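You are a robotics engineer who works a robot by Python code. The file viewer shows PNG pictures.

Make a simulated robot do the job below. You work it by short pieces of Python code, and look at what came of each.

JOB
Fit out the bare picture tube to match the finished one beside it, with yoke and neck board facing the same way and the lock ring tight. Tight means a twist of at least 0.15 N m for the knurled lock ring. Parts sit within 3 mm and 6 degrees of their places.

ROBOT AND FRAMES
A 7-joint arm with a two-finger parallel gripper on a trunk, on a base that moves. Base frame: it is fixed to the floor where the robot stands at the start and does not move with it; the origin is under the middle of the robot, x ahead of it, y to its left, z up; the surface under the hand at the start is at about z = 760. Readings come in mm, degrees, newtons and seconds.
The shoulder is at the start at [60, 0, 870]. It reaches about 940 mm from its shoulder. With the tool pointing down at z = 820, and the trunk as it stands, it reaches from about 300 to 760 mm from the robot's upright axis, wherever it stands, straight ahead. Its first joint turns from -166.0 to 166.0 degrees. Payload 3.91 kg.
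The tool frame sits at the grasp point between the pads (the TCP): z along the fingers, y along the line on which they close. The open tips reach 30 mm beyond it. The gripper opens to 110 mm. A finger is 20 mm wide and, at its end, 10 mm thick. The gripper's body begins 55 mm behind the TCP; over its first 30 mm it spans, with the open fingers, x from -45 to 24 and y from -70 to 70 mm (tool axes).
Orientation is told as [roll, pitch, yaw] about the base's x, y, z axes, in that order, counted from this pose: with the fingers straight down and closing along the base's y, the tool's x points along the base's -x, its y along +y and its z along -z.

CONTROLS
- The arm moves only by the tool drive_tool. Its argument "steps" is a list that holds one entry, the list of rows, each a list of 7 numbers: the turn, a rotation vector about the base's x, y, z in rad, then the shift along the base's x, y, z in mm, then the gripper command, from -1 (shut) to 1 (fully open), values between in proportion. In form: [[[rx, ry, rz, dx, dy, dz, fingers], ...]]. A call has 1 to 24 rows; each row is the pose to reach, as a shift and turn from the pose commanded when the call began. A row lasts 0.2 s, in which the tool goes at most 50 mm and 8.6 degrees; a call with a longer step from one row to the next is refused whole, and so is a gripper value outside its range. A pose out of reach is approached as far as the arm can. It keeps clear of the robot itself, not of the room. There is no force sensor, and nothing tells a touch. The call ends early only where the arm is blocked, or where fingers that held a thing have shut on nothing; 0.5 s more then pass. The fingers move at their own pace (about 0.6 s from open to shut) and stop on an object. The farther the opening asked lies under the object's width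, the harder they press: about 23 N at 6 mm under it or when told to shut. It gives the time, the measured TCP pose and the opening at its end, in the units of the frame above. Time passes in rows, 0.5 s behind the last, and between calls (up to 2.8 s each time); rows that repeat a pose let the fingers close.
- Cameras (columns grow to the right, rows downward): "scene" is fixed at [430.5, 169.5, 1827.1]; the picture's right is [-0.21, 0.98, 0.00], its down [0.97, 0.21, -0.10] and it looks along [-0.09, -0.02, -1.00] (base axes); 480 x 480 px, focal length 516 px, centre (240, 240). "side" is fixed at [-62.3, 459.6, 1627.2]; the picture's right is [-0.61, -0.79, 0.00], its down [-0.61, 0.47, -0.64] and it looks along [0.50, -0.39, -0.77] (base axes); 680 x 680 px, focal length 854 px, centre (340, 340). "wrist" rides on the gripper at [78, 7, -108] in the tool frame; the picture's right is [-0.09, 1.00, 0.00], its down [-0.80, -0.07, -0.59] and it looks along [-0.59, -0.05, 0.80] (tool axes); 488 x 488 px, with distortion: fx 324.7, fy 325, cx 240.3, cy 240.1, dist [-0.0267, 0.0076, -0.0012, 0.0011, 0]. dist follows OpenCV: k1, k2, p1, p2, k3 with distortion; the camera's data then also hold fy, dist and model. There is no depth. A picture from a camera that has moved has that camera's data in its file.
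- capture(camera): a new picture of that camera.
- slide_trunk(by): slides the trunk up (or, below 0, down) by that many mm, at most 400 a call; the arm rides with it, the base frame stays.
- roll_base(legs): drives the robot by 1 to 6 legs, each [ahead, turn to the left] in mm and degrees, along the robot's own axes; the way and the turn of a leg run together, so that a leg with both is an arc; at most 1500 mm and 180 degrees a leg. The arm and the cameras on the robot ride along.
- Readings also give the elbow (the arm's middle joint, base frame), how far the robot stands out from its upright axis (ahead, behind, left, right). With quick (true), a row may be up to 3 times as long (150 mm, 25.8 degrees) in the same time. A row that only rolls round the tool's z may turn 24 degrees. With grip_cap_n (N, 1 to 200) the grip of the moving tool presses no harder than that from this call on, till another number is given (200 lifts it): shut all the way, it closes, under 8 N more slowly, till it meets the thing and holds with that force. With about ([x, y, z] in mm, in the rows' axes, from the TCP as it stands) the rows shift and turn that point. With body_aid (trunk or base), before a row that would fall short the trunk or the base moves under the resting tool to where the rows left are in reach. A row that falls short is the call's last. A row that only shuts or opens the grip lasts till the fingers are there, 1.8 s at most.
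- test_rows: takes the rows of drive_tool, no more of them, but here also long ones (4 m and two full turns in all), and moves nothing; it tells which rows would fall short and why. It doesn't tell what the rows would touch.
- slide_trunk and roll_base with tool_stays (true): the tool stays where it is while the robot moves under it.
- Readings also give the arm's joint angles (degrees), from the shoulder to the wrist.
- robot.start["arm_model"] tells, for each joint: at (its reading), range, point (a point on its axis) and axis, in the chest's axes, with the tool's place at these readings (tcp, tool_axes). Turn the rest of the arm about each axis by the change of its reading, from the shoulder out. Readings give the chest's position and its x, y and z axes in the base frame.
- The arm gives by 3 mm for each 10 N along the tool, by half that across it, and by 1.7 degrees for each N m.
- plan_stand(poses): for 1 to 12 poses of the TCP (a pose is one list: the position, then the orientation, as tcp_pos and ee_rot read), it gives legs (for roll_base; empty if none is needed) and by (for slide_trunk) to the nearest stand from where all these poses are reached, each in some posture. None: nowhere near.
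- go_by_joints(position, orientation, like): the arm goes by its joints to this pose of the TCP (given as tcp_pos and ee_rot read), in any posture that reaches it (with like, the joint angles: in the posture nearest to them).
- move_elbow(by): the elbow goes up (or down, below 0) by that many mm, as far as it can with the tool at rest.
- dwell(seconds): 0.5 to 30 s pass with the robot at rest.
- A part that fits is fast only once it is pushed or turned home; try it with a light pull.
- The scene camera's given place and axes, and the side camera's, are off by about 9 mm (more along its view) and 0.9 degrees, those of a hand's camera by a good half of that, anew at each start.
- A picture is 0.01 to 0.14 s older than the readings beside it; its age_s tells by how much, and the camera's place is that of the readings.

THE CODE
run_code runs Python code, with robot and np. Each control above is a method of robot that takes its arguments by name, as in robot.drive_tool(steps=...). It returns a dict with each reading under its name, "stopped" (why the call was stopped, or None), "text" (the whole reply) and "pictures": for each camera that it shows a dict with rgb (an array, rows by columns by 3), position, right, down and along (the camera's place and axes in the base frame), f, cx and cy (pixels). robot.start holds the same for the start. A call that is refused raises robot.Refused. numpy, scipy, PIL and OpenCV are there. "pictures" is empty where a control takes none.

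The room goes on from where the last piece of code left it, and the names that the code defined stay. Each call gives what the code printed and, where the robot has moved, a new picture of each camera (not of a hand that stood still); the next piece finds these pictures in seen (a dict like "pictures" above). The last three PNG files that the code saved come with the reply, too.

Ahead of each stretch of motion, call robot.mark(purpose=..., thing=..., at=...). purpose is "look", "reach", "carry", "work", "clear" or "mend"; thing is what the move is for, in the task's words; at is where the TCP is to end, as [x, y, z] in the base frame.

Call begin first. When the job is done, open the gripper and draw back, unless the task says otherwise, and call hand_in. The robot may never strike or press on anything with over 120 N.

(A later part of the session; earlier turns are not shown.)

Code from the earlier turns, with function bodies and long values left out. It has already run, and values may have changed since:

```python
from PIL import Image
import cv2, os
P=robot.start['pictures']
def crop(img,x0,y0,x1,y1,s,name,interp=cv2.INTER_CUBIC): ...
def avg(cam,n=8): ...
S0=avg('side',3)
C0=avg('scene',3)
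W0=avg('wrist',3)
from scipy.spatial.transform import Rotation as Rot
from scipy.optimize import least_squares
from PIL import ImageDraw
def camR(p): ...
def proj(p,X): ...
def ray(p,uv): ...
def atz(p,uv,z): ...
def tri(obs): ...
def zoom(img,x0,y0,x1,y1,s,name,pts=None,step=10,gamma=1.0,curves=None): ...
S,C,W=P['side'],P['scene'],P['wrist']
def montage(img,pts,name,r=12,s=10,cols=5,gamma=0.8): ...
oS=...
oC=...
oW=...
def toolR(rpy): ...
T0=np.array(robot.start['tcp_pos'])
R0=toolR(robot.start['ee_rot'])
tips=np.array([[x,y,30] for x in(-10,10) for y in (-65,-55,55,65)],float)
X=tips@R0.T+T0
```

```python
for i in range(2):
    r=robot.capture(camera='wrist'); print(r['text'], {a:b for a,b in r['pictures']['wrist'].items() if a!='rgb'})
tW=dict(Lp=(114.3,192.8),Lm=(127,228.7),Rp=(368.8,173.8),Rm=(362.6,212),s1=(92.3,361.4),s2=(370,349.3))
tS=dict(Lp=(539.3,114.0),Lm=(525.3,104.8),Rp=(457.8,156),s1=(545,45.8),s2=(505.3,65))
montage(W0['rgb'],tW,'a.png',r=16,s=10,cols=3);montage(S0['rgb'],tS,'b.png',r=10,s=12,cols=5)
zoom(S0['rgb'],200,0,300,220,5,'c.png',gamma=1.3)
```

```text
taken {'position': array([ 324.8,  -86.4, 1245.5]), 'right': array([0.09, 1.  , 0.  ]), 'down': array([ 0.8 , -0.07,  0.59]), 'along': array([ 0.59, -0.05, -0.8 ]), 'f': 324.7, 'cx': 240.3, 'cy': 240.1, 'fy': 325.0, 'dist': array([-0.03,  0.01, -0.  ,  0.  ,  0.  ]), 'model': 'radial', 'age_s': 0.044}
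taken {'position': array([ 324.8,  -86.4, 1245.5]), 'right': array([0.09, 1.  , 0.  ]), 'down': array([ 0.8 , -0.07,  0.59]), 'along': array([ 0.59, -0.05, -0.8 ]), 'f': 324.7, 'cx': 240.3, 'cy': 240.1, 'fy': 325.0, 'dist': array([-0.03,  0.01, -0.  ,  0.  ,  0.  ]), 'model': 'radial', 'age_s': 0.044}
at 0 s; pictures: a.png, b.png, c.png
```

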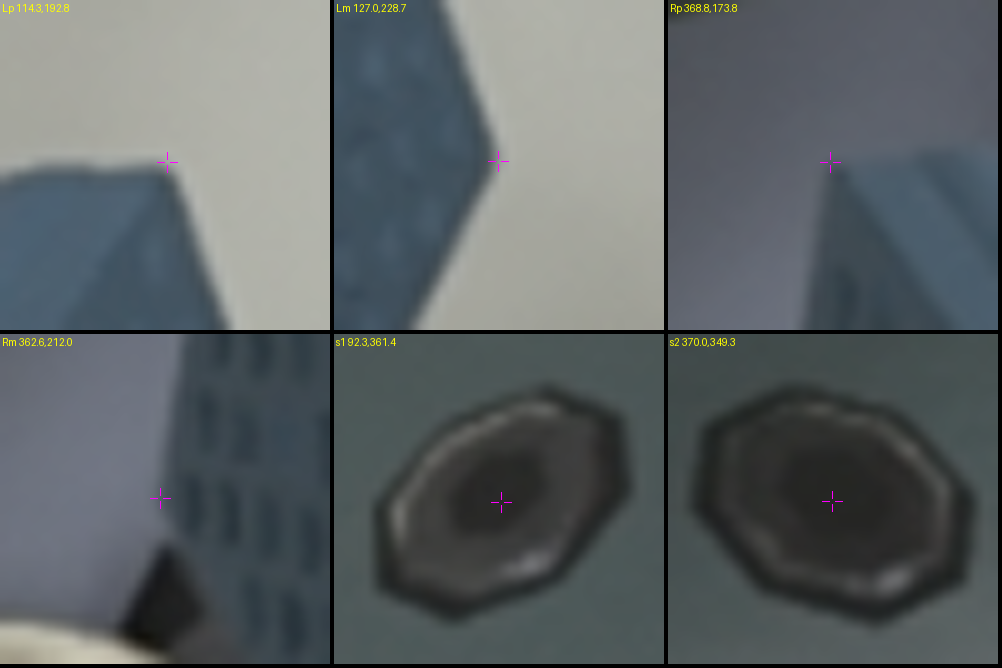

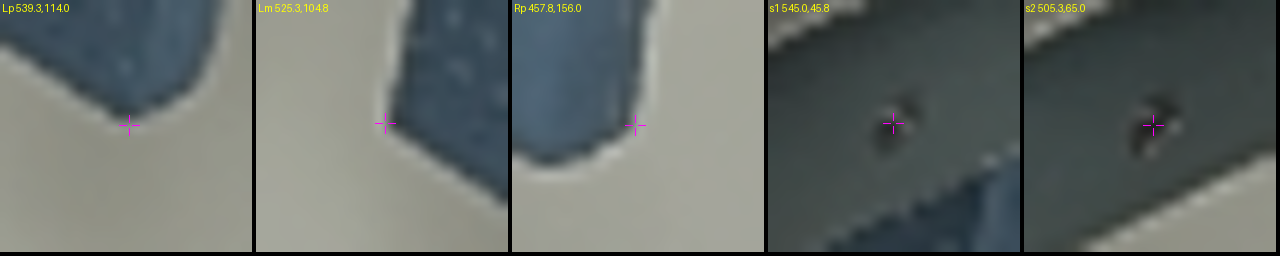

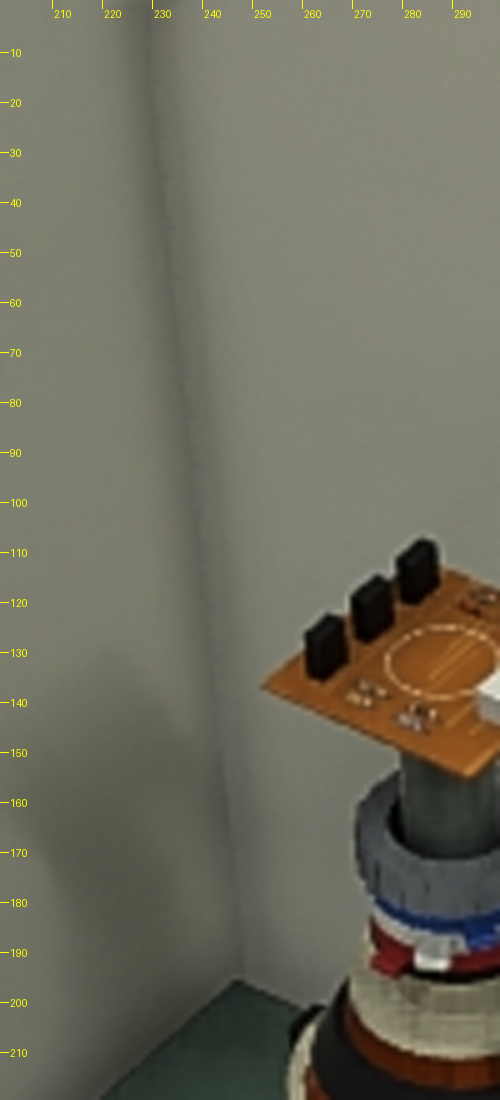

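```python
tW['Rm']=(362.5,213)
nomWp=R0.T@(W['position']-T0); nomWR=R0.T@camR(W)
def mk(p,pos,R,rgb=None):
    q=dict(p); q['position']=pos; q['right'],q['down'],q['along']=R.T
    if rgb is not None: q['rgb']=rgb
    return q
def fproj(p,pos,R,X):
    c=(X-pos)@R; x=c[:,0]/c[:,2]; y=c[:,1]/c[:,2]
    if 'dist' in p:
        k1,k2,p1,p2,k3=p['dist']; r2=x*x+y*y; d=1+k1*r2+k2*r2*r2
        x,y=x*d+2*p1*x*y+p2*(r2+2*x*x), y*d+p1*(r2+2*y*y)+2*p2*x*y
    return np.c_[p['f']*x+p['cx'],p.get('fy',p['f'])*y+p['cy']]
views=[dict(T=T0,R=R0,w=oW,tw=tW,ts=tS,tc={})]
toolpts=dict(Lp=([10,-55,30],.5),Lm=([-10,-55,30],.5),Rp=([10,55,30],.5),Rm=([-10,55,30],.5),s1=([24,-26,-64],20),s2=([24,26,-64],20))
groups=[['tc','tf'],['f_nr','f_nl','f_fl','b_nr','b_nl','b_fl'],['an_f','an_b'],['st1','st2','st3','st4'],['yw','yy','yr'],['fw','fy','fr'],['bc1','bc2','bc3','bc4'],['fb1','fb2','fb3']]
CAL={}
def BA(verbose=True):
    names=sorted(set(list(oS)+list(oC)+[k for v in views for k in v['w']]))
    X0={}
    for n in names:
        o=[]
        if n in oS:o.append((S,oS[n]))
        if n in oC:o.append((C,oC[n]))
        for v in views:
            if n in v['w']:o.append((mk(W,v['T']+v['R']@nomWp,v['R']@nomWR),v['w'][n]))
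        if len(o)>1:X0[n]=tri(o)[0]
    names=list(X0); tn=list(toolpts); nv=len(views)
    ix={n:i for i,n in enumerate(names)}; it={n:i for i,n in enumerate(tn)}
    tp0=np.array([toolpts[n][0] for n in tn],float); tps=np.array([toolpts[n][1] for n in tn],float)
    x0=np.r_[np.zeros(18+6*nv),np.array([X0[n] for n in names]).ravel(),tp0.ravel()]
    RS,RC=camR(S),camR(C)
    def unpack(x):
        rv=lambda a:Rot.from_rotvec(np.radians(a)).as_matrix()
        cs=(S['position']+RS@x[0:3],RS@rv(x[3:6])); cc=(C['position']+RC@x[6:9],RC@rv(x[9:12])); cw=(nomWp+nomWR@x[12:15],nomWR@rv(x[15:18]))
        vs=[(v['T']+x[18+6*i:21+6*i],rv(x[21+6*i:24+6*i])@v['R']) for i,v in enumerate(views)]
        k=18+6*nv
        return cs,cc,cw,vs,x[k:k+3*len(names)].reshape(-1,3),x[k+3*len(names):].reshape(-1,3)
    def res(x,lab=None):
        cs,cc,cw,vs,X,TP=unpack(x); r=[]
        def add(tag,p,cam,o,PX,idx,sig):
            ks=[k for k in o if k in idx]
            if not ks:return
            e=fproj(p,*cam,PX[[idx[k] for k in ks]])-np.array([o[k] for k in ks])
            r.append(e.ravel()/sig)
            if lab is not None: lab+= [(tag,k,ee) for k,ee in zip(ks,e)]
        add('S',S,cs,oS,X,ix,.35);add('C',C,cc,oC,X,ix,.35)
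        for i,(v,(T,R)) in enumerate(zip(views,vs)):
            add(f'W{i}',W,(T+R@cw[0],R@cw[1]),v['w'],X,ix,.4)
            add(f'tW{i}',W,cw,v['tw'],TP,it,.5)
            add(f'tS{i}',S,cs,v['ts'],TP@R.T+T,it,.4)
            add(f'tC{i}',C,cc,v['tc'],TP@R.T+T,it,.4)
            r.append(x[18+6*i:24+6*i]/[.4,.4,.4,.1,.1,.1])
        r.append(x[:18]/np.array([6,6,12,.6,.6,.6]*2+[4,4,8,.4,.4,.4]))
        r.append(((TP-tp0)/tps[:,None]).ravel())
        for g in groups:
            z=X[[ix[k] for k in g if k in ix],2]; r.append((z-z.mean())/.2)
        return np.concatenate(r)
    s=least_squares(res,x0,loss='soft_l1',f_scale=2)
    lab=[];res(s.x,lab)
    cs,cc,cw,vs,X,TP=unpack(s.x)
    sd=np.sqrt(np.diag(np.linalg.inv(s.jac.T@s.jac)))
    CAL.update(cs=cs,cc=cc,cw=cw,vs=vs,X=dict(zip(names,X)),TP=dict(zip(tn,TP)))
    if verbose:
        print('cams',s.x[:18].reshape(3,6),'\nsd',sd[:18].reshape(3,6),'\nviews',s.x[18:18+6*nv].reshape(-1,6))
        print('rms',np.sqrt(np.mean([e**2 for _,_,e in lab])),'big',[(t,k,e.round(1)) for t,k,e in lab if np.abs(e).max()>.8])
        k=18+6*nv
        for i,n in enumerate(names):print(n,X[i],sd[k+3*i:k+3*i+3])
        print(CAL['TP'])
BA()
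```

```text
Traceback (most recent call last):
  File "code7", line 70, in <module>
    BA()
    ~~^^
  File "code7", line 59, in BA
    s=least_squares(res,x0,loss='soft_l1',f_scale=2)
  File "code7", line 47, in res
    add('S',S,cs,oS,X,ix,.35);add('C',C,cc,oC,X,ix,.35)
    ~~~^^^^^^^^^^^^^^^^^^^^^^
  File "code7", line 46, in add
    if lab is not None: lab+= [(tag,k,ee) for k,ee in zip(ks,e)]
       ^^^
UnboundLocalError: cannot access local variable 'lab' where it is not associated with a value
at 0 s; pictures: none, as the robot has not moved
```

```python
BAsrc='''
def BA(verbose=True,show=True):
    names=sorted(set(list(oS)+list(oC)+[k for v in views for k in v['w']]))
    X0={}
    for n in names:
        o=[]
        if n in oS:o.append((S,oS[n]))
        if n in oC:o.append((C,oC[n]))
        for v in views:
            if n in v['w']:o.append((mk(W,v['T']+v['R']@nomWp,v['R']@nomWR),v['w'][n]))
        if len(o)>1:X0[n]=tri(o)[0]
    names=list(X0); tn=list(toolpts); nv=len(views)
    ix={n:i for i,n in enumerate(names)}; it={n:i for i,n in enumerate(tn)}
    tp0=np.array([toolpts[n][0] for n in tn],float); tps=np.array([toolpts[n][1] for n in tn],float)
    x0=np.r_[np.zeros(18+6*nv),np.array([X0[n] for n in names]).ravel(),tp0.ravel()]
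    RS,RC=camR(S),camR(C)
    def unpack(x):
        rv=lambda a:Rot.from_rotvec(np.radians(a)).as_matrix()
        cs=(S['position']+RS@x[0:3],RS@rv(x[3:6])); cc=(C['position']+RC@x[6:9],RC@rv(x[9:12])); cw=(nomWp+nomWR@x[12:15],nomWR@rv(x[15:18]))
        vs=[(v['T']+x[18+6*i:21+6*i],rv(x[21+6*i:24+6*i])@v['R']) for i,v in enumerate(views)]
        k=18+6*nv
        return cs,cc,cw,vs,x[k:k+3*len(names)].reshape(-1,3),x[k+3*len(names):].reshape(-1,3)
    def res(x,lab=None):
        cs,cc,cw,vs,X,TP=unpack(x); r=[]
        def add(tag,p,cam,o,PX,idx,sig):
            ks=[k for k in o if k in idx]
            if not ks:return
            e=fproj(p,*cam,PX[[idx[k] for k in ks]])-np.array([o[k] for k in ks])
            r.append(e.ravel()/sig)
            if lab is not None: lab.extend([(tag,k,ee) for k,ee in zip(ks,e)])
        add('S',S,cs,oS,X,ix,.35);add('C',C,cc,oC,X,ix,.35)
        for i,(v,(T,R)) in enumerate(zip(views,vs)):
            add(f'W{i}',W,(T+R@cw[0],R@cw[1]),v['w'],X,ix,.4)
            add(f'tW{i}',W,cw,v['tw'],TP,it,.5)
            add(f'tS{i}',S,cs,v['ts'],TP@R.T+T,it,.4)
            add(f'tC{i}',C,cc,v['tc'],TP@R.T+T,it,.4)
            r.append(x[18+6*i:24+6*i]/POSESIG)
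        r.append(x[:18]/np.array([6,6,12,.6,.6,.6]*2+[4,4,8,.4,.4,.4]))
        r.append(((TP-tp0)/tps[:,None]).ravel())
        for g in groups:
            z=X[[ix[k] for k in g if k in ix],2]; r.append((z-z.mean())/.2)
        return np.concatenate(r)
    s=least_squares(res,x0,loss='soft_l1',f_scale=2,x_scale='jac',max_nfev=40)
    lab=[];res(s.x,lab)
    cs,cc,cw,vs,X,TP=unpack(s.x)
    sd=np.sqrt(np.diag(np.linalg.inv(s.jac.T@s.jac)))
    CAL.update(cs=cs,cc=cc,cw=cw,vs=vs,X=dict(zip(names,X)),TP=dict(zip(tn,TP)))
    if verbose:
        print('cams',s.x[:18].reshape(3,6),'sd',sd[:18].reshape(3,6),'views',s.x[18:18+6*nv].reshape(-1,6),sep=chr(10))
        print('rms',np.sqrt(np.mean([e**2 for _,_,e in lab])),'big',[(t,k,e.round(1)) for t,k,e in lab if np.abs(e).max()>.8])
        k=18+6*nv
        if show:
            for i,n in enumerate(names):print(n,X[i],sd[k+3*i:k+3*i+3])
        print(CAL['TP'])
'''
exec(BAsrc); POSESIG=np.array([.4,.4,.4,.1,.1,.1])
BA()
```

```text
cams
[[ 3.3  -2.79 13.15  0.13 -0.06  0.  ]
 [-0.29  0.29 -9.29 -0.48  0.16 -0.16]
 [ 1.44 -4.46 10.76 -0.43 -0.22 -0.31]]
sd
[[3.   2.34 4.9  0.14 0.18 0.19]
 [2.73 3.01 4.28 0.2  0.17 0.22]
 [0.66 0.54 0.71 0.18 0.21 0.19]]
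views
[[-0.01  0.02 -0.01 -0.01 -0.02 -0.01]]
rms 0.15326149711817624 big []
an_b [450.92 254.57 858.55] [1.72 2.21 2.09]
an_f [534.81  -5.3  858.52] [1.49 1.21 2.08]
b_fl [570.29 420.53 771.79] [2.65 3.37 2.59]
b_nl [387.09 360.56 771.76] [2.09 2.86 2.59]
b_nr [461.06 132.1  771.72] [1.57 1.74 2.59]
bc1 [388.37 299.26 778.38] [1.97 2.52 2.64]
bc2 [364.66 247.27 778.38] [1.81 2.23 2.64]
bc3 [312.32 270.55 778.4 ] [1.89 2.35 2.64]
bc4 [336.2  322.84 778.35] [2.03 2.63 2.64]
f_fl [654.56 160.42 771.76] [2.45 2.18 2.59]
f_nl [471.82 100.56 771.85] [1.55 1.62 2.59]
f_nr [ 545.62 -128.83  771.78] [1.72 1.48 2.59]
fb1 [ 618.23   52.29 1037.36] [1.81 1.4  1.28]
fb2 [ 581.06  -20.4  1037.35] [1.57 1.15 1.27]
fb3 [ 564.29   34.36 1037.43] [1.52 1.22 1.27]
fr [564.49  17.04 950.65] [1.48 1.17 1.51]
fw [571.72  -5.74 950.63] [1.51 1.12 1.51]
fy [569.19   1.82 950.67] [1.5  1.13 1.51]
st1 [336.66  29.89 768.15] [1.39 1.38 2.7 ]
st2 [285.73  14.3  768.15] [1.41 1.38 2.7 ]
st3 [218.75 221.15 768.16] [1.98 2.13 2.71]
st4 [268.6  237.85 768.12] [1.91 2.18 2.71]
tc [ 325.23 -212.54  758.06] [1.18 1.6  2.83]
tf [825.63 -52.4  758.04] [3.4  2.11 2.84]
yr [403.   -12.63 801.81] [1.16 1.13 2.35]
yw [419.94 -29.45 801.75] [1.18 1.12 2.35]
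yy [414.44 -23.81 801.81] [1.17 1.12 2.35]
{'Lp': array([  9.89, -55.06,  30.01]), 'Lm': array([ -9.65, -55.19,  30.14]), 'Rp': array([ 9.68, 55.11, 29.8 ]), 'Rm': array([-9.92, 55.15, 29.99]), 's1': array([ 23.13, -24.63, -62.88]), 's2': array([ 23.12,  25.01, -62.91])}
at 0 s; pictures: none, as the robot has not moved
```

```python
def cS(p=None): return mk(S,*CAL['cs'],rgb=(p or S0)['rgb'])
def cC(p=None): return mk(C,*CAL['cc'],rgb=(p or C0)['rgb'])
def cW(T,R,p): return mk(W,T+R@CAL['cw'][0],R@CAL['cw'][1],rgb=p['rgb'])
def circ(x,y,z,r,n=72,a0=0,a1=360):
    a=np.radians(np.linspace(a0,a1,n,endpoint=False)); return np.c_[x+r*np.cos(a),y+r*np.sin(a),np.full(n,z)]
from scipy.ndimage import map_coordinates, gaussian_filter
def edgepts(p,x,y,z,r,a0=0,a1=360,n=72,w=2.0,minG=4):
    img=p['rgb'].astype(float)
    uv=proj(p,circ(x,y,z,r,n,a0,a1)); uv2=proj(p,circ(x,y,z,r,n,a0+.5,a1+.5)); t=uv2-uv; t/=np.linalg.norm(t,axis=1)[:,None]; nr=np.c_[t[:,1],-t[:,0]]
    s=np.arange(-w,w+.01,.1); out=[]
    for q,m in zip(uv,nr):
        if not(3<q[0]<img.shape[1]-4 and 3<q[1]<img.shape[0]-4):continue
        f=lambda o:np.array([map_coordinates(img[...,c],[q[1]+(s+o)*m[1],q[0]+(s+o)*m[0]],order=1) for c in range(3)])
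        g=gaussian_filter(np.linalg.norm(f(.6)-f(-.6),axis=0),3,mode='nearest'); i=g.argmax()
        if 0<i<len(s)-1 and g[i]>minG: out.append(q+s[i]*m)
    return np.array(out).reshape(-1,2)
def fitcirc(cams,c0,fix={},w=2.0,it=3,minG=4):
    c=np.array(c0,float)
    for k in range(it):
        data=[]
        for cam in cams:
            p,rng=(cam if isinstance(cam,tuple) else (cam,[(0,360)]))
            e=np.vstack([edgepts(p,*c,a0,a1,n=max(4,int((a1-a0)/4)),w=w if k==0 else min(w,1.5),minG=minG) for a0,a1 in rng])
            if len(e): data.append((p['position'],np.array([ray(p,u)[1] for u in e]),p['f']))
        def res(v):
            r=[]
            for o,d,f in data:
                t=(v[2]-o[2])/d[:,2]; X=o+d*t[:,None]
                r.append((np.hypot(X[:,0]-v[0],X[:,1]-v[1])-v[3])*f/t)
            r.append(np.array([(v[i]-val)*100 for i,val in fix.items()]))
            return np.concatenate(r)
        s=least_squares(res,c,loss='soft_l1',f_scale=.3); c=s.x
    return c,round(float(np.median(np.abs(s.fun))),2),[len(d[1]) for d in data]
s_,c_,w_=cS(),cC(),cW(T0,R0,W0)
for n,o in dict(
 yoketop=[(s_,(384,345.5)),(c_,(156,269)),(w_,(321.7,98))],
 sleevetop=[(s_,(522.5,342.5)),(c_,(93.7,210.3)),(w_,(185.5,25))],
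 necktop=[(s_,(117.3,283.7)),(c_,(294.3,353.5))],
 boardfin=[(s_,(288,131.8)),(c_,(116,372.3))],
 board=[(s_,(230.8,538.6)),(c_,(301.7,258.7))],
 lock=[(s_,(303.6,476)),(c_,(247.7,255.8)),(w_,(465,19))],
 white=[(s_,(423,455.6)),(c_,(197.5,211))],
 red=[(s_,(388.4,503.6)),(c_,(233.5,207.6))],
 blue=[(s_,(350.7,555.6)),(c_,(269.2,204.2))],
 ).items(): print(n,*tri(o))
zoom(S0['rgb'],340,325,430,405,12,'a.png')
zoom(S0['rgb'],255,135,335,225,13,'b.png',gamma=.8)
zoom(W0['rgb'],300,220,390,320,12,'c.png',gamma=.8)
```

```text
yoketop [434.88   2.97 813.18] [array([0.2, 0.2]), array([ 0. , -0.1]), array([0. , 0.5])]
sleevetop [ 346.32 -152.73  788.78] [array([ 0.8, -0.1]), array([0.1, 0.4]), array([ 0.4, -0.1])]
necktop [ 515.22  275.71 1031.8 ] [array([-0.,  0.]), array([-0., -0.])]
boardfin [ 600.     16.14 1038.46] [array([ 0.1, -0. ]), array([0., 0.])]
board [350.58 284.79 778.11] [array([ 0.1, -0. ]), array([0., 0.])]
lock [368.38 175.39 772.28] [array([-0.1, -0.3]), array([0.1, 0.1]), array([-0.1, -0.5])]
white [300.74  54.45 782.23] [array([ 0.3, -0. ]), array([0.1, 0.1])]
red [277.77 125.34 781.87] [array([ 0.2, -0. ]), array([0.1, 0.1])]
blue [254.97 195.95 781.36] [array([ 0.3, -0. ]), array([0.1, 0.1])]
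at 0 s; pictures: a.png, b.png, c.png
```

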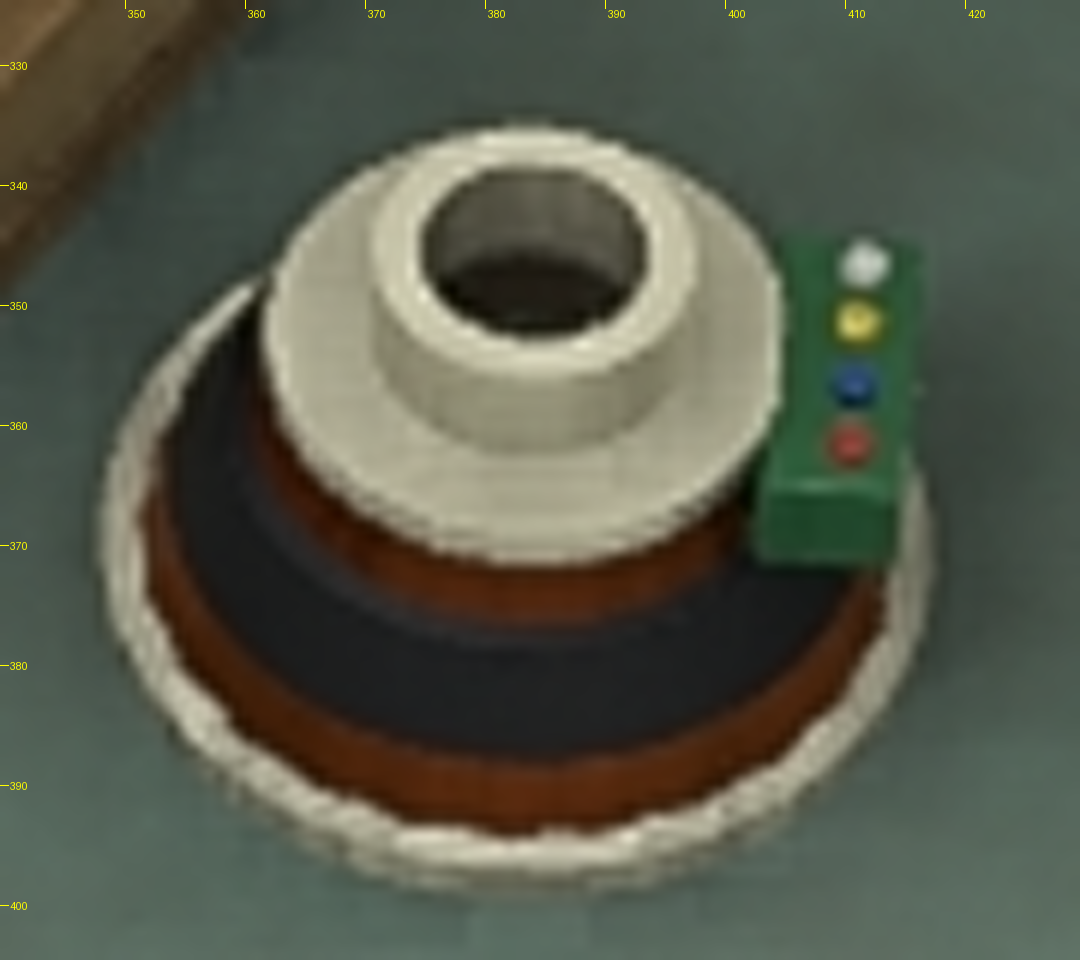

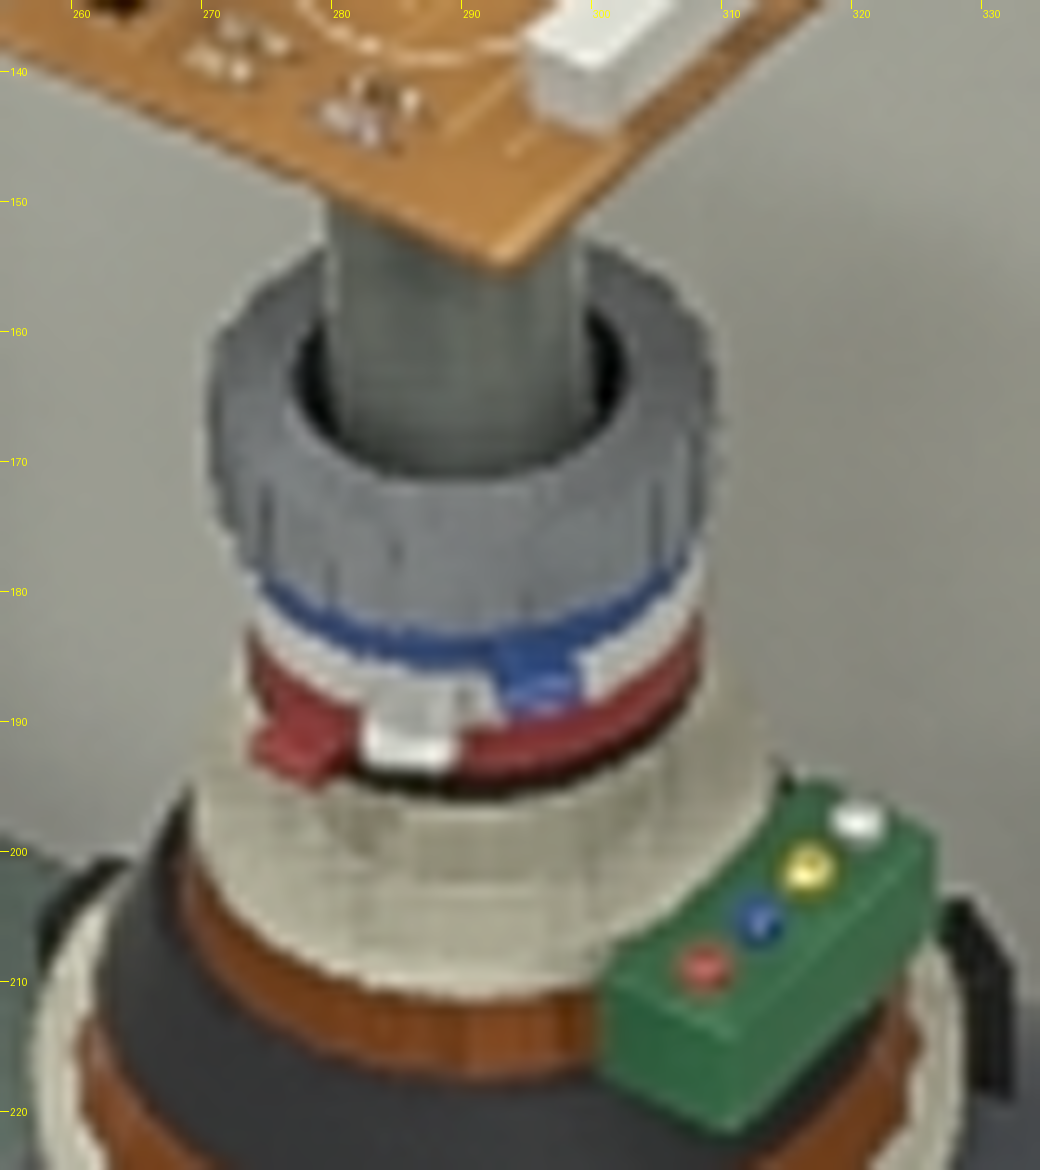

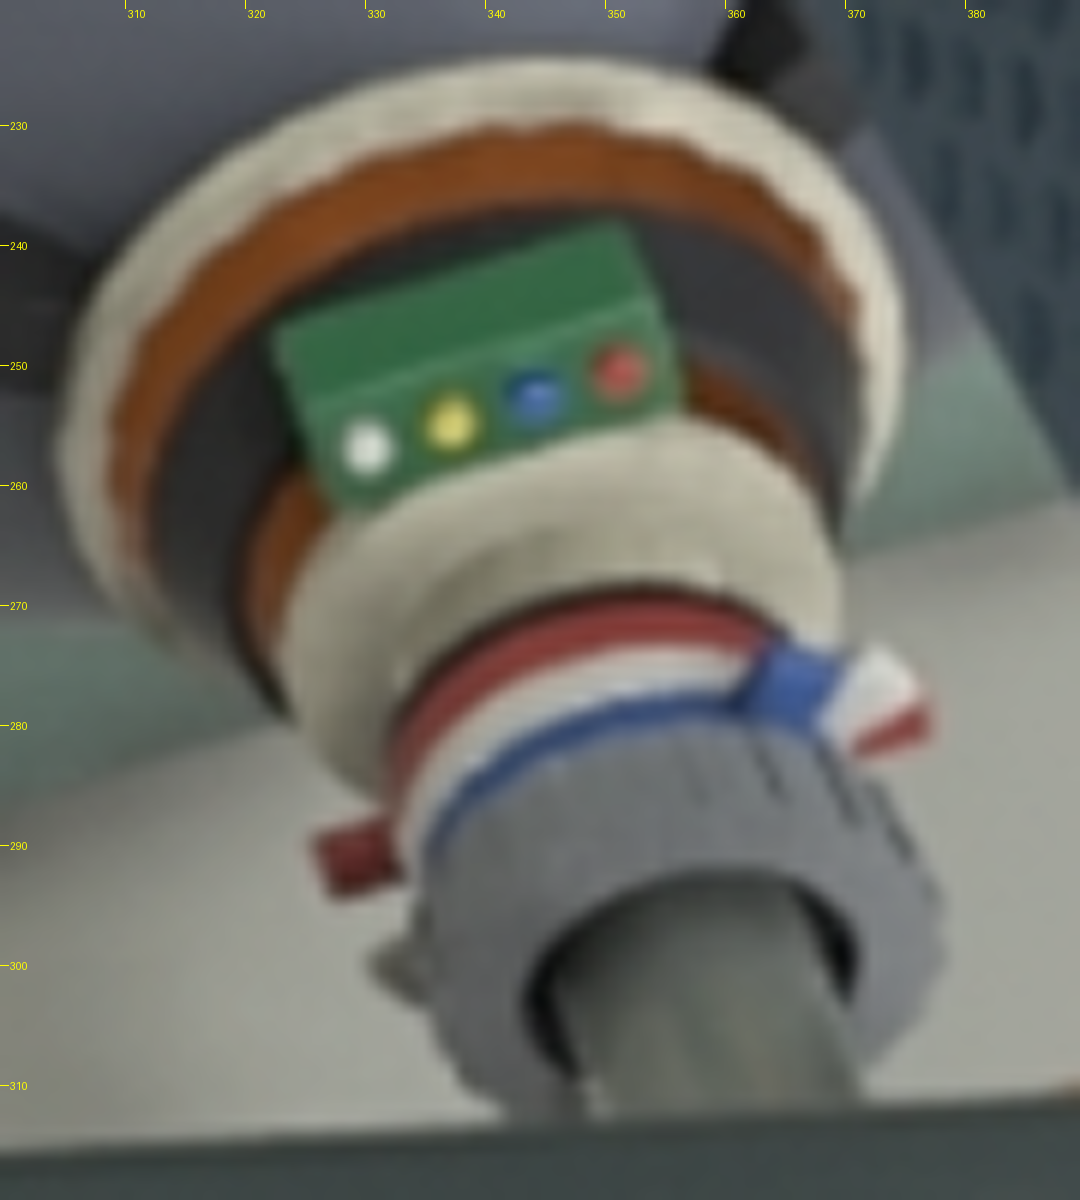

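```python
def ov(p,x0,y0,x1,y1,s,name,cs,gamma=.8,pts=None,n=48):
    return zoom(p['rgb'],x0,y0,x1,y1,s,name,curves=[proj(p,circ(*c,n=n)) for c in cs],gamma=gamma,pts=pts)
print('yoke hole',fitcirc([s_,c_,w_],[434.9,3,813,12]))
print('yoke collar',fitcirc([s_,c_,w_],[434.9,3,813,17]))
print('yoke disc',fitcirc([s_,c_,w_],[434.9,3,800,27.5]))
print('yoke base',fitcirc([s_,c_,w_],[434.9,3,760,44.5]))
print('sleeve hole',fitcirc([s_,c_,w_],[346.3,-152.7,789,12],minG=2))
print('sleeve flange',fitcirc([s_,c_,w_],[346.3,-152.7,760,20.5]))
print('lock in',fitcirc([s_,c_,w_],[368.4,175.4,771,15]))
print('lock out',fitcirc([s_,c_,w_],[368.4,175.4,771,22.5]))
for n,c in dict(white=(300.7,54.5),red=(277.8,125.3),blue=(255,196)).items():
    print(n,fitcirc([s_,c_],[*c,782,14.7],w=1.2),fitcirc([s_,c_],[*c,781,21]))
print('neck top',fitcirc([s_,c_],[515.2,275.7,1031.8,8]))
def rz(p,ax,uv,z=None,r=None):
    o,d=ray(p,uv)
    if z is not None:
        X=o+d*(z-o[2])/d[2]
    else:
        a=d[:2]@d[:2]; b=2*d[:2]@(o[:2]-ax); c=(o[:2]-ax)@(o[:2]-ax)-r*r; t=(-b-np.sqrt(max(0,b*b-4*a*c)))/2/a; X=o+d*t
    return np.array([np.hypot(*(X[:2]-ax)),np.degrees(np.arctan2(X[1]-ax[1],X[0]-ax[0])),X[2]])
AF=np.array([599.8,16.0])
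print('fin lock top inner',fitcirc([(s_,[(60,230)]),(w_,[(110,290)])],[*AF,995,15]))
for n,uv,r in [('lock bottom',(290,183.3),23),('blue bottom',(290,186.2),21),('white bottom',(291,190.3),21),('red bottom',(291,194),21),('flange bottom',(291,196.3),21),('collar bottom',(291,202.5),17),('disc bottom',(291,211.3),27.5)]:
    print(n,rz(s_,AF,uv,r=r))
for n,o in dict(blue=[(s_,(296,186.3)),(w_,(366,276.5))],white=[(s_,(286,189.5)),(w_,(372.5,277))]).items():
    X,e=tri(o); print(n,X,e,np.degrees(np.arctan2(X[1]-AF[1],X[0]-AF[0])),np.hypot(*(X[:2]-AF)))
zoom(S0['rgb'],320,475,420,590,10,'a.png')
zoom(S0['rgb'],100,270,150,325,18,'b.png')
zoom(C0['rgb'],275,335,310,370,24,'c.png')
```

```text
yoke hole (array([435.15,   2.87, 813.33,  11.49]), 0.11, [90, 90, 90])
yoke collar (array([435.17,   2.64, 813.15,  16.39]), 0.13, [84, 81, 90])
yoke disc (array([435.35,   2.83, 799.52,  27.11]), 0.19, [75, 90, 89])
yoke base (array([435.48,   3.25, 763.19,  43.55]), 0.33, [45, 62, 82])
sleeve hole (array([ 346.37, -152.03,  789.97,   11.85]), 0.32, [87, 81, 78])
sleeve flange (array([ 346.51, -152.14,  762.  ,   21.03]), 0.19, [69, 81, 84])
lock in (array([368.43, 175.47, 772.12,  14.94]), 0.1, [90, 90, 90])
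lock out (array([368.41, 175.46, 772.01,  22.29]), 0.2, [90, 90, 57])
white (array([300.62,  54.92, 782.75,  15.32]), 0.12, [90, 90]) (array([300.77,  54.64, 782.55,  21.04]), 0.16, [87, 83])
red (array([278.33, 125.28, 783.3 ,  14.54]), 0.27, [74, 59]) (array([277.99, 125.6 , 782.42,  20.99]), 0.2, [85, 76])
blue (array([255.01, 195.95, 783.66,  14.44]), 0.2, [70, 86]) (array([254.96, 196.43, 782.63,  20.93]), 0.16, [81, 79])
neck top (array([ 515.51,  275.89, 1032.21,    7.42]), 0.18, [84, 89])
fin lock top inner (array([599.91,  15.94, 994.21,  14.74]), 0.13, [42, 45])
lock bottom [ 23.   142.99 984.43]
blue bottom [ 21.   142.12 978.5 ]
white bottom [ 21.   144.5  972.41]
red bottom [ 21.   143.83 966.88]
flange bottom [ 21.   143.4  963.42]
collar bottom [ 17.   141.22 950.5 ]
disc bottom [ 27.5  142.01 946.13]
blue [575.63  25.7  981.7 ] [array([0., 0.]), array([0., 0.])] 158.1324345100474 26.047479825337007
white [582.23  35.08 976.94] [array([0.2, 0.4]), array([0. , 0.4])] 132.64287104067373 25.94117127425517
at 0 s; pictures: a.png, b.png, c.png
```

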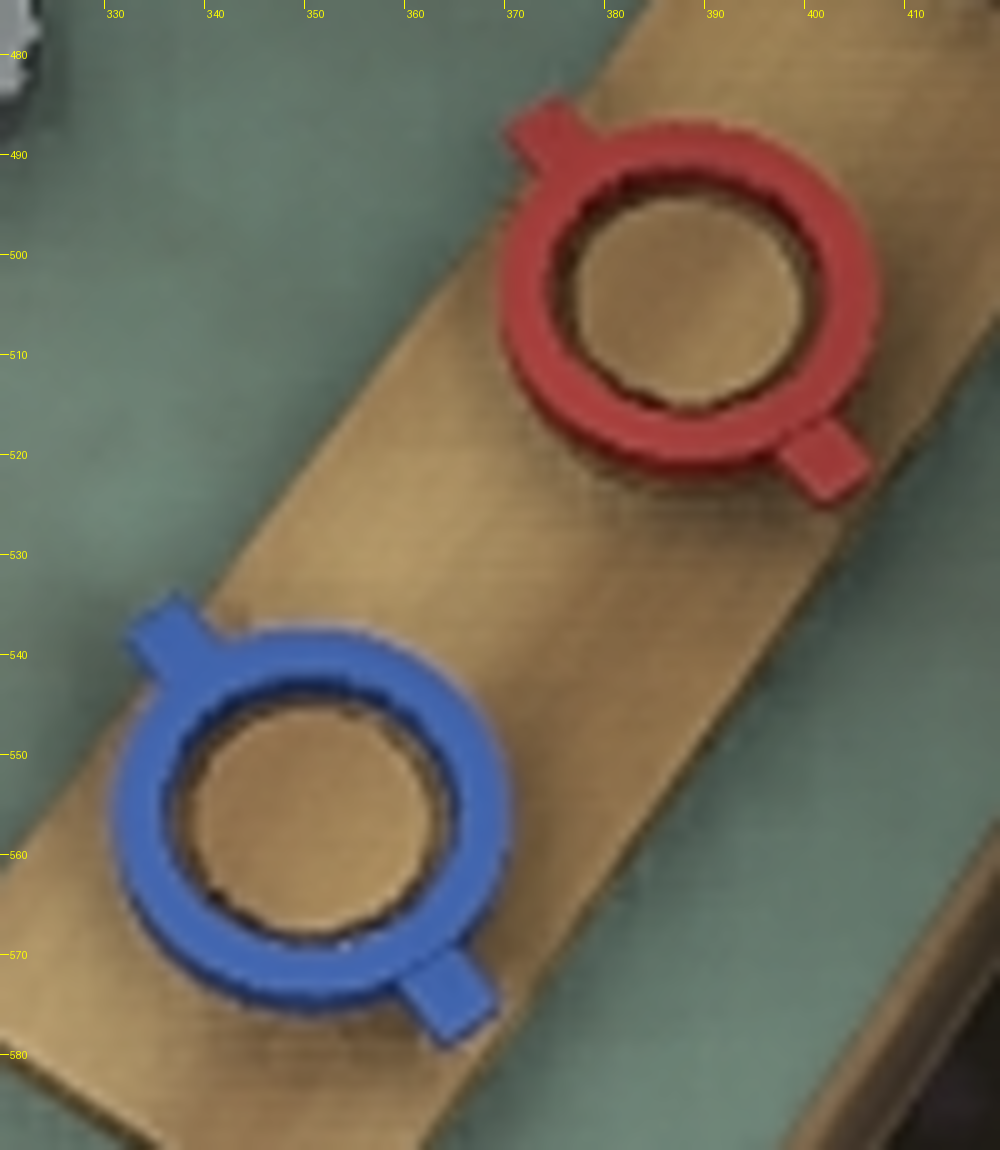

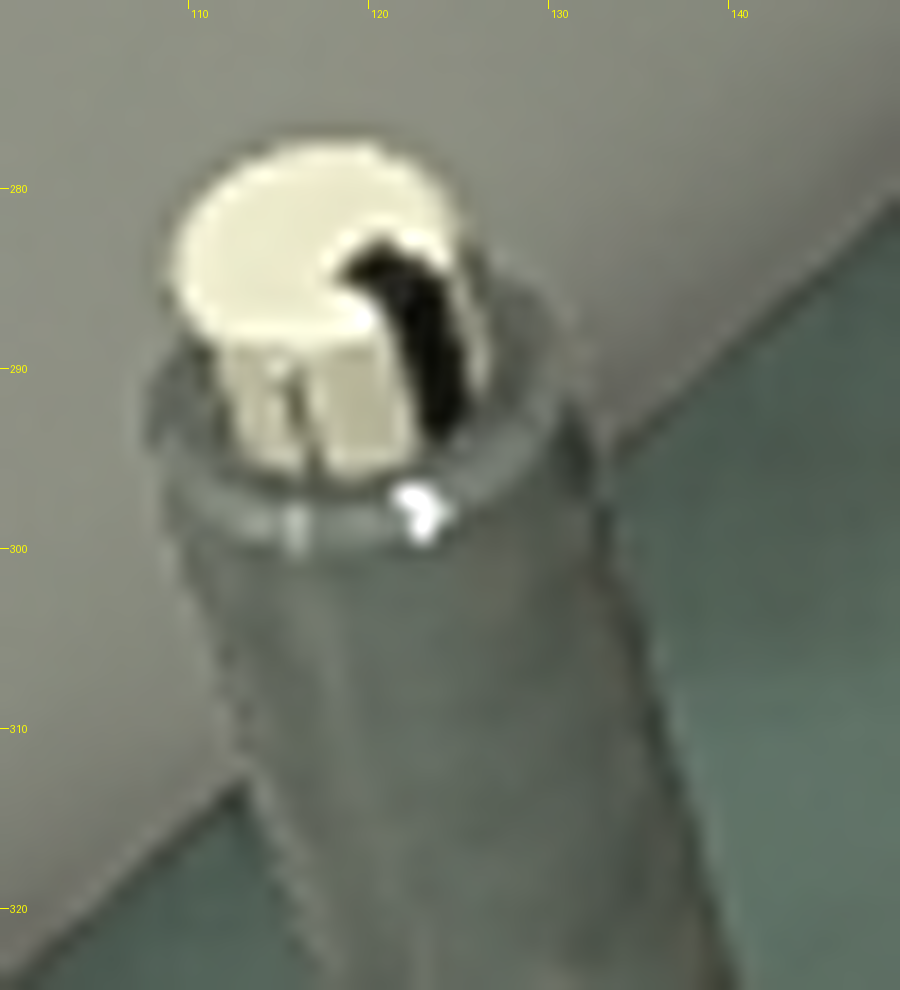

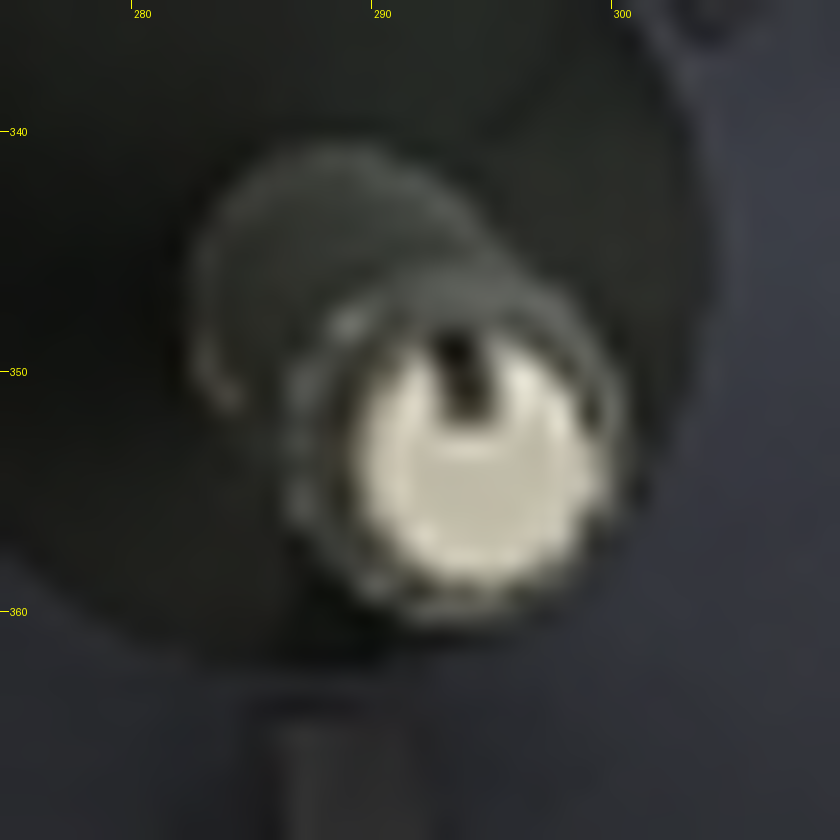

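```python
# wall corner from vertical line in several views
def line2(p,uvs):
    out=[]
    for uv in uvs:
        o,d=ray(p,uv); n=np.array([-d[1],d[0]]); n/=np.linalg.norm(n); out.append((n,n@o[:2]))
    return out
L=line2(s_,[(229.3,10),(243.5,150),(236.5,80)])+line2(w_,[(275.5,300),(277,315)])+line2(c_,[(80,463)])
wc=np.linalg.lstsq(np.array([l[0] for l in L]),np.array([l[1] for l in L]),rcond=None)[0]
TH=17.74; ex=np.array([np.cos(np.radians(TH)),np.sin(np.radians(TH))]); ey=np.array([-ex[1],ex[0]])
print('wall corner',wc,(wc-CAL['X']['tf'][:2])@ex,(wc-CAL['X']['tf'][:2])@ey,[round(n@wc-b,1) for n,b in L])
CMD=dict(p=T0.copy(),R=toolR([0,0,0]),g=110.)
LOG=[]
def rpy(R): return Rot.from_matrix(R@np.diag([-1.,1,-1])).as_euler('xyz',degrees=True)
def mkrows(poses):
    return [[*Rot.from_matrix(R@CMD['R'].T).as_rotvec().tolist(),*(np.array(p)-CMD['p']).tolist(),float(np.clip(2*g/110-1,-1,1))] for p,R,g in poses]
def send(poses,**kw):
    global last
    r=robot.drive_tool(steps=[mkrows(poses)],**kw)
    CMD.update(p=np.array(poses[-1][0],float),R=poses[-1][1],g=poses[-1][2])
    last=r; LOG.append((dict(CMD),{k:v for k,v in r.items() if k!='pictures'}))
    print('t',r['time'],'stop',r['stopped'],'tcp',r['tcp_pos'],'rot',r['ee_rot'],'gap',r['finger_gap'],'err',np.array(r['tcp_pos'])-CMD['p'],(np.array(r['ee_rot'])-rpy(CMD['R'])+180)%360-180,'q',r['joint angles'])
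    return r
def plan(pts,ori=None,g=None,rad=40,v=46,w=8.0,rspan=(0,1),gspan=(0,1),acc=22,vend=None):
    """smooth path through corner points; the turn and the fingers run along the way"""
    Pp=[CMD['p']]+[np.array(p,float) for p in pts]
    rads=rad if hasattr(rad,'__len__') else [rad]*len(pts)
    cur=[Pp[0]]
    for i in range(1,len(Pp)-1):
        a,b,c=Pp[i-1:i+2]; la,lc=np.linalg.norm(b-a),np.linalg.norm(c-b)
        ra=min(rads[i-1],la*(1 if i==1 else .5)); rc=min(rads[i-1],lc*(1 if i==len(Pp)-2 else .5))
        A=b+(a-b)/la*ra; B=b+(c-b)/lc*rc
        cur+=[(1-t)**2*A+2*t*(1-t)*b+t*t*B for t in np.linspace(0,1,20)]
    cur.append(Pp[-1]); cur=np.array(cur); s=np.r_[0,np.cumsum(np.linalg.norm(np.diff(cur,axis=0),axis=1))+1e-9*np.arange(1,len(cur))]
    R1=CMD['R'] if ori is None else toolR(ori if hasattr(ori,'__len__') else [0,0,ori])
    rv=Rot.from_matrix(R1@CMD['R'].T).as_rotvec(); ang=np.degrees(np.linalg.norm(rv)); g1=CMD['g'] if g is None else g
    for n in range(1,200):
        k=np.arange(n); st=np.minimum(np.minimum((k+.6)*acc,(n-k-.4)*(vend or acc)),v)
        if st.sum()<s[-1]: continue
        u=np.cumsum(st)/st.sum(); tt=(k+1)/n
        fr=np.clip((tt-rspan[0])/(rspan[1]-rspan[0]),0,1)
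        if np.diff(np.r_[0,fr]).max()*ang<=w: break
    fg=np.clip((tt-gspan[0])/(gspan[1]-gspan[0]),0,1)
    return [(np.array([np.interp(a*s[-1],s,cur[:,j]) for j in range(3)]),Rot.from_rotvec(rv*b).as_matrix()@CMD['R'],CMD['g']+(g1-CMD['g'])*c) for a,b,c in zip(u,fr,fg)]
def show(ps):
    for p,R,g in ps: print(p,rpy(R),round(g,1))
tests=[([435,3,880],45),([435,3,832],45),([435,3,1130],45),([515,276,1130],17.7),([515,276,982],17.7),([515,276,1090],17.7),([346,-152,900],-72),([346,-152,805],-72),([515,276,1100],-72),([278,125,900],27),([278,125,803],27),([255,196,803],27),([300,55,803],27),([368,175,792],0),([350,285,795],-24)]
print(robot.test_rows(steps=[mkrows([(p,toolR([0,0,y]),60) for p,y in tests])])['text'])
ps=plan([[435.2,2.8,960],[435.2,2.8,880]],45,58,rad=70,rspan=(0,.9)); show(ps)
```

```text
wall corner [833.96 -59.07] 5.902639113333424 -8.894633378235124 [np.float64(0.9), np.float64(-0.3), np.float64(0.5), np.float64(-0.1), np.float64(0.1), np.float64(-1.1)]
every row is in reach
[ 403.18  -87.01 1128.01] [0.   0.   5.56] 104.2
[ 408.21  -72.92 1101.65] [ 0.    0.   11.11] 98.4
[ 414.77  -54.5  1067.19] [ 0.    0.   16.67] 92.7
[ 421.34  -36.08 1032.73] [ 0.    0.   22.22] 86.9
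[427.54 -18.7  997.7 ] [ 0.    0.   27.78] 81.1
[432.05  -6.04 960.47] [ 0.    0.   33.33] 75.3
[434.58   1.07 921.61] [ 0.    0.   38.89] 69.6
[435.19   2.78 891.37] [ 0.    0.   44.44] 63.8
[435.2   2.8 880. ] [ 0.  0. 45.] 58.0
at 0 s; pictures: scene, wrist, side
```

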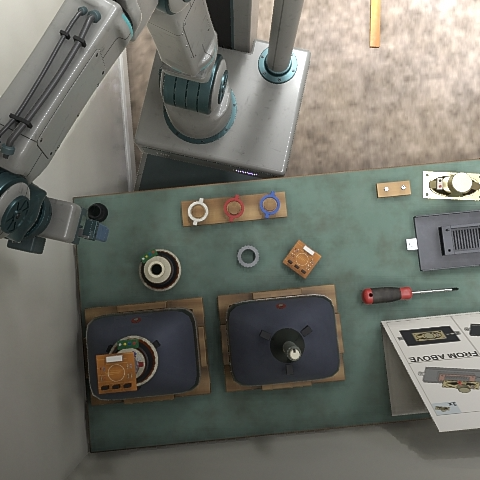

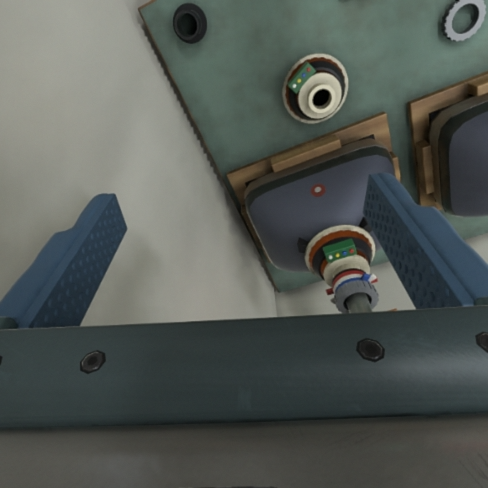

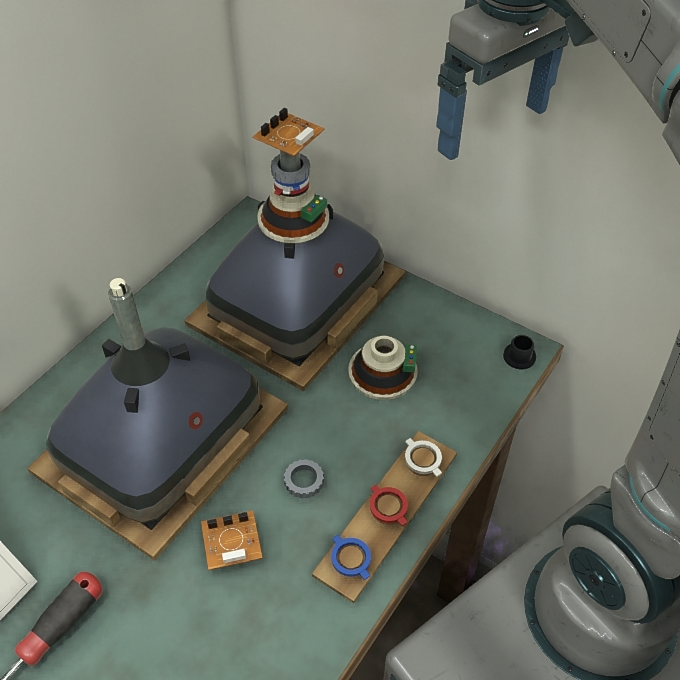

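```python
robot.mark(purpose='reach',thing='yoke',at=[435.2,2.8,832.5])
r=send(ps); print(r['text'])
def state(r=None):
    r=r or last; return np.array(r['tcp_pos']),toolR(r['ee_rot'])
def avg(cam,n=4):
    ims=[robot.capture(camera=cam)['pictures'][cam] for i in range(n)]
    q=dict(ims[-1]); q['rgb']=np.clip(np.mean([i['rgb'] for i in ims],0)+.5,0,255).astype(np.uint8); return q
SN=[]
def snap():
    T,R=state(); v=dict(T=T,R=R,W=avg('wrist'),S=avg('side',2),C=avg('scene',2),w={},tw={},ts={},tc={},gap=last['finger_gap'],cmd=dict(CMD)); SN.append(v)
    print('cam in tool',R.T@(v['W']['position']-T),np.degrees(Rot.from_matrix(camR(v['W'])@(R@nomWR).T).as_rotvec()))
    return v
def cams(v): return cS(v['S']),cC(v['C']),cW(v['T'],v['R'],v['W'])
v1=snap()
```

```text
t 2.3 stop None tcp [434.7, 3.8, 880.3] rot [0.0, 0.0, 45.0] gap 57.9 err [-0.5  1.   0.3] [0. 0. 0.] q [-5.1, 3.7, -4.8, 119.9, 0.5, 56.5, -44.9]
time: 2.3
tcp_pos: [434.7, 3.8, 880.3]
ee_rot: [0.0, 0.0, 45.0]
finger_gap: 57.9
joint angles: [-5.1, 3.7, -4.8, 119.9, 0.5, 56.5, -44.9]
elbow: [122.0, 1.4, 1244.5]
joints allow a turn about the tool's z of: [220.0, -120.0]
trunk travel left (down, up): [-315.0, 295.0]
robot x, y, heading: [1.7, -1.2, 0.2]
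stands out: [491.0, 250.0, 258.0, 258.0]
chest position: [-0.3, -0.4, 870.5]
chest axes: [[1.0, 0.0, 0.0001], [0.0, 1.0, -0.0002], [-0.0001, 0.0002, 1.0]]
cam in tool [  78.21    5.09 -107.7 ] [ 0.16 -0.17  0.01]
at 2 s; pictures: scene, wrist, side
```

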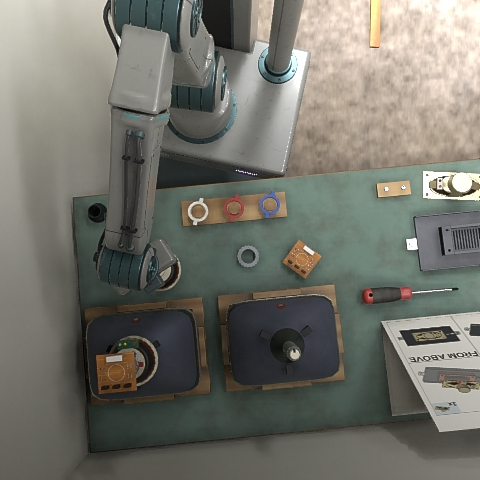

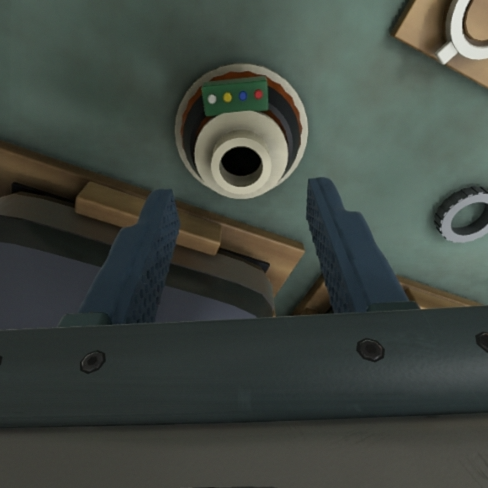

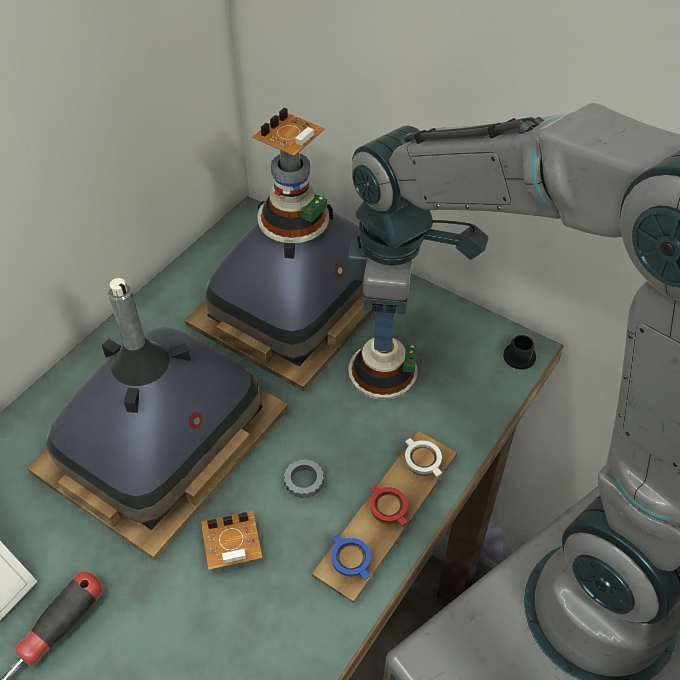

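```python
def cpix(p,c,rng=[(0,360)],w=2.0,minG=4):
    f=fitcirc([(p,rng)],c,fix={2:c[2]},w=w,minG=minG); return tuple(proj(p,f[0][:3])[0]),f
def blob(p,uv,r=4):
    img=p['rgb'].astype(float); u,v=uv
    for i in range(6):
        yy,xx=np.mgrid[-r:r+.01:.25,-r:r+.01:.25]; m=np.hypot(xx,yy)<=r
        c=np.stack([map_coordinates(img[...,k],[yy+v,xx+u],order=1) for k in range(3)],-1)
        bg=np.median(c[m&(np.hypot(xx,yy)>r-.7)],0); d=np.linalg.norm(c-bg,axis=-1)*m
        wgt=np.clip(d/np.percentile(d[m],85),.3,.7)-.3
        u+=(wgt*xx).sum()/wgt.sum(); v+=(wgt*yy).sum()/wgt.sum()
    return (u,v)
for n,c in dict(yh=[435.15,2.87,813.3,11.5],lk=[368.43,175.47,772.1,14.94]).items():
    oS[n]=cpix(s_,c)[0]; oC[n]=cpix(c_,c)[0]; oW[n]=cpix(w_,c)[0]
for n,c in dict(rw=[300.77,54.64,782.55,21.04],rr=[277.99,125.6,782.5,21],rb=[254.96,196.43,782.6,21],nk=[515.5,275.9,1032.2,7.4]).items():
    rng=[(215,370),(45,100)] if n!='nk' else [(225,530)]
    oS[n]=cpix(s_,c)[0]; oC[n]=cpix(c_,c)[0]
s1,c1,w1=cams(v1)
X=atz(w1,(241,166),813.3); print(X)
o=dict(yw=blob(w1,(212,99),7),yy=blob(w1,(227,97),7),yr=blob(w1,(258,94),7))
o['yh'],f=cpix(w1,[*X,11.5],w=3); print(f)
o['f_nl']=(305,251); o['st1']=(394,36)
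v1['w']=o
tw=dict(Lp1=(171.5,189),Lm1=(180,224.5),Rp1=(307.5,178.5),Rm1=(305.5,216.5),s1=tW['s1'],s2=tW['s2'])
montage(v1['W']['rgb'],{**o,**tw},'a.png',r=10,s=10,cols=6)
print({k:proj(w1,CAL['X'][k])[0] for k in o if k in CAL['X']})
X=np.array([[x,y,30] for x in(-10,10) for y in (-39,-29,29,39)],float)@v1['R'].T+v1['T']
zoom(v1['S']['rgb'],340,190,500,400,5,'b.png',proj(s1,X))
```

```text
[433.72   3.07 813.3 ]
(array([434.33,   3.32, 813.3 ,  11.66]), 0.1, [90])
{'yw': array([209.75,  98.75]), 'yy': array([225.11,  97.54]), 'yr': array([256.53,  94.27]), 'f_nl': array([303.14, 251.44]), 'st1': array([393.08,  34.83])}
at 2 s; pictures: a.png, b.png
```

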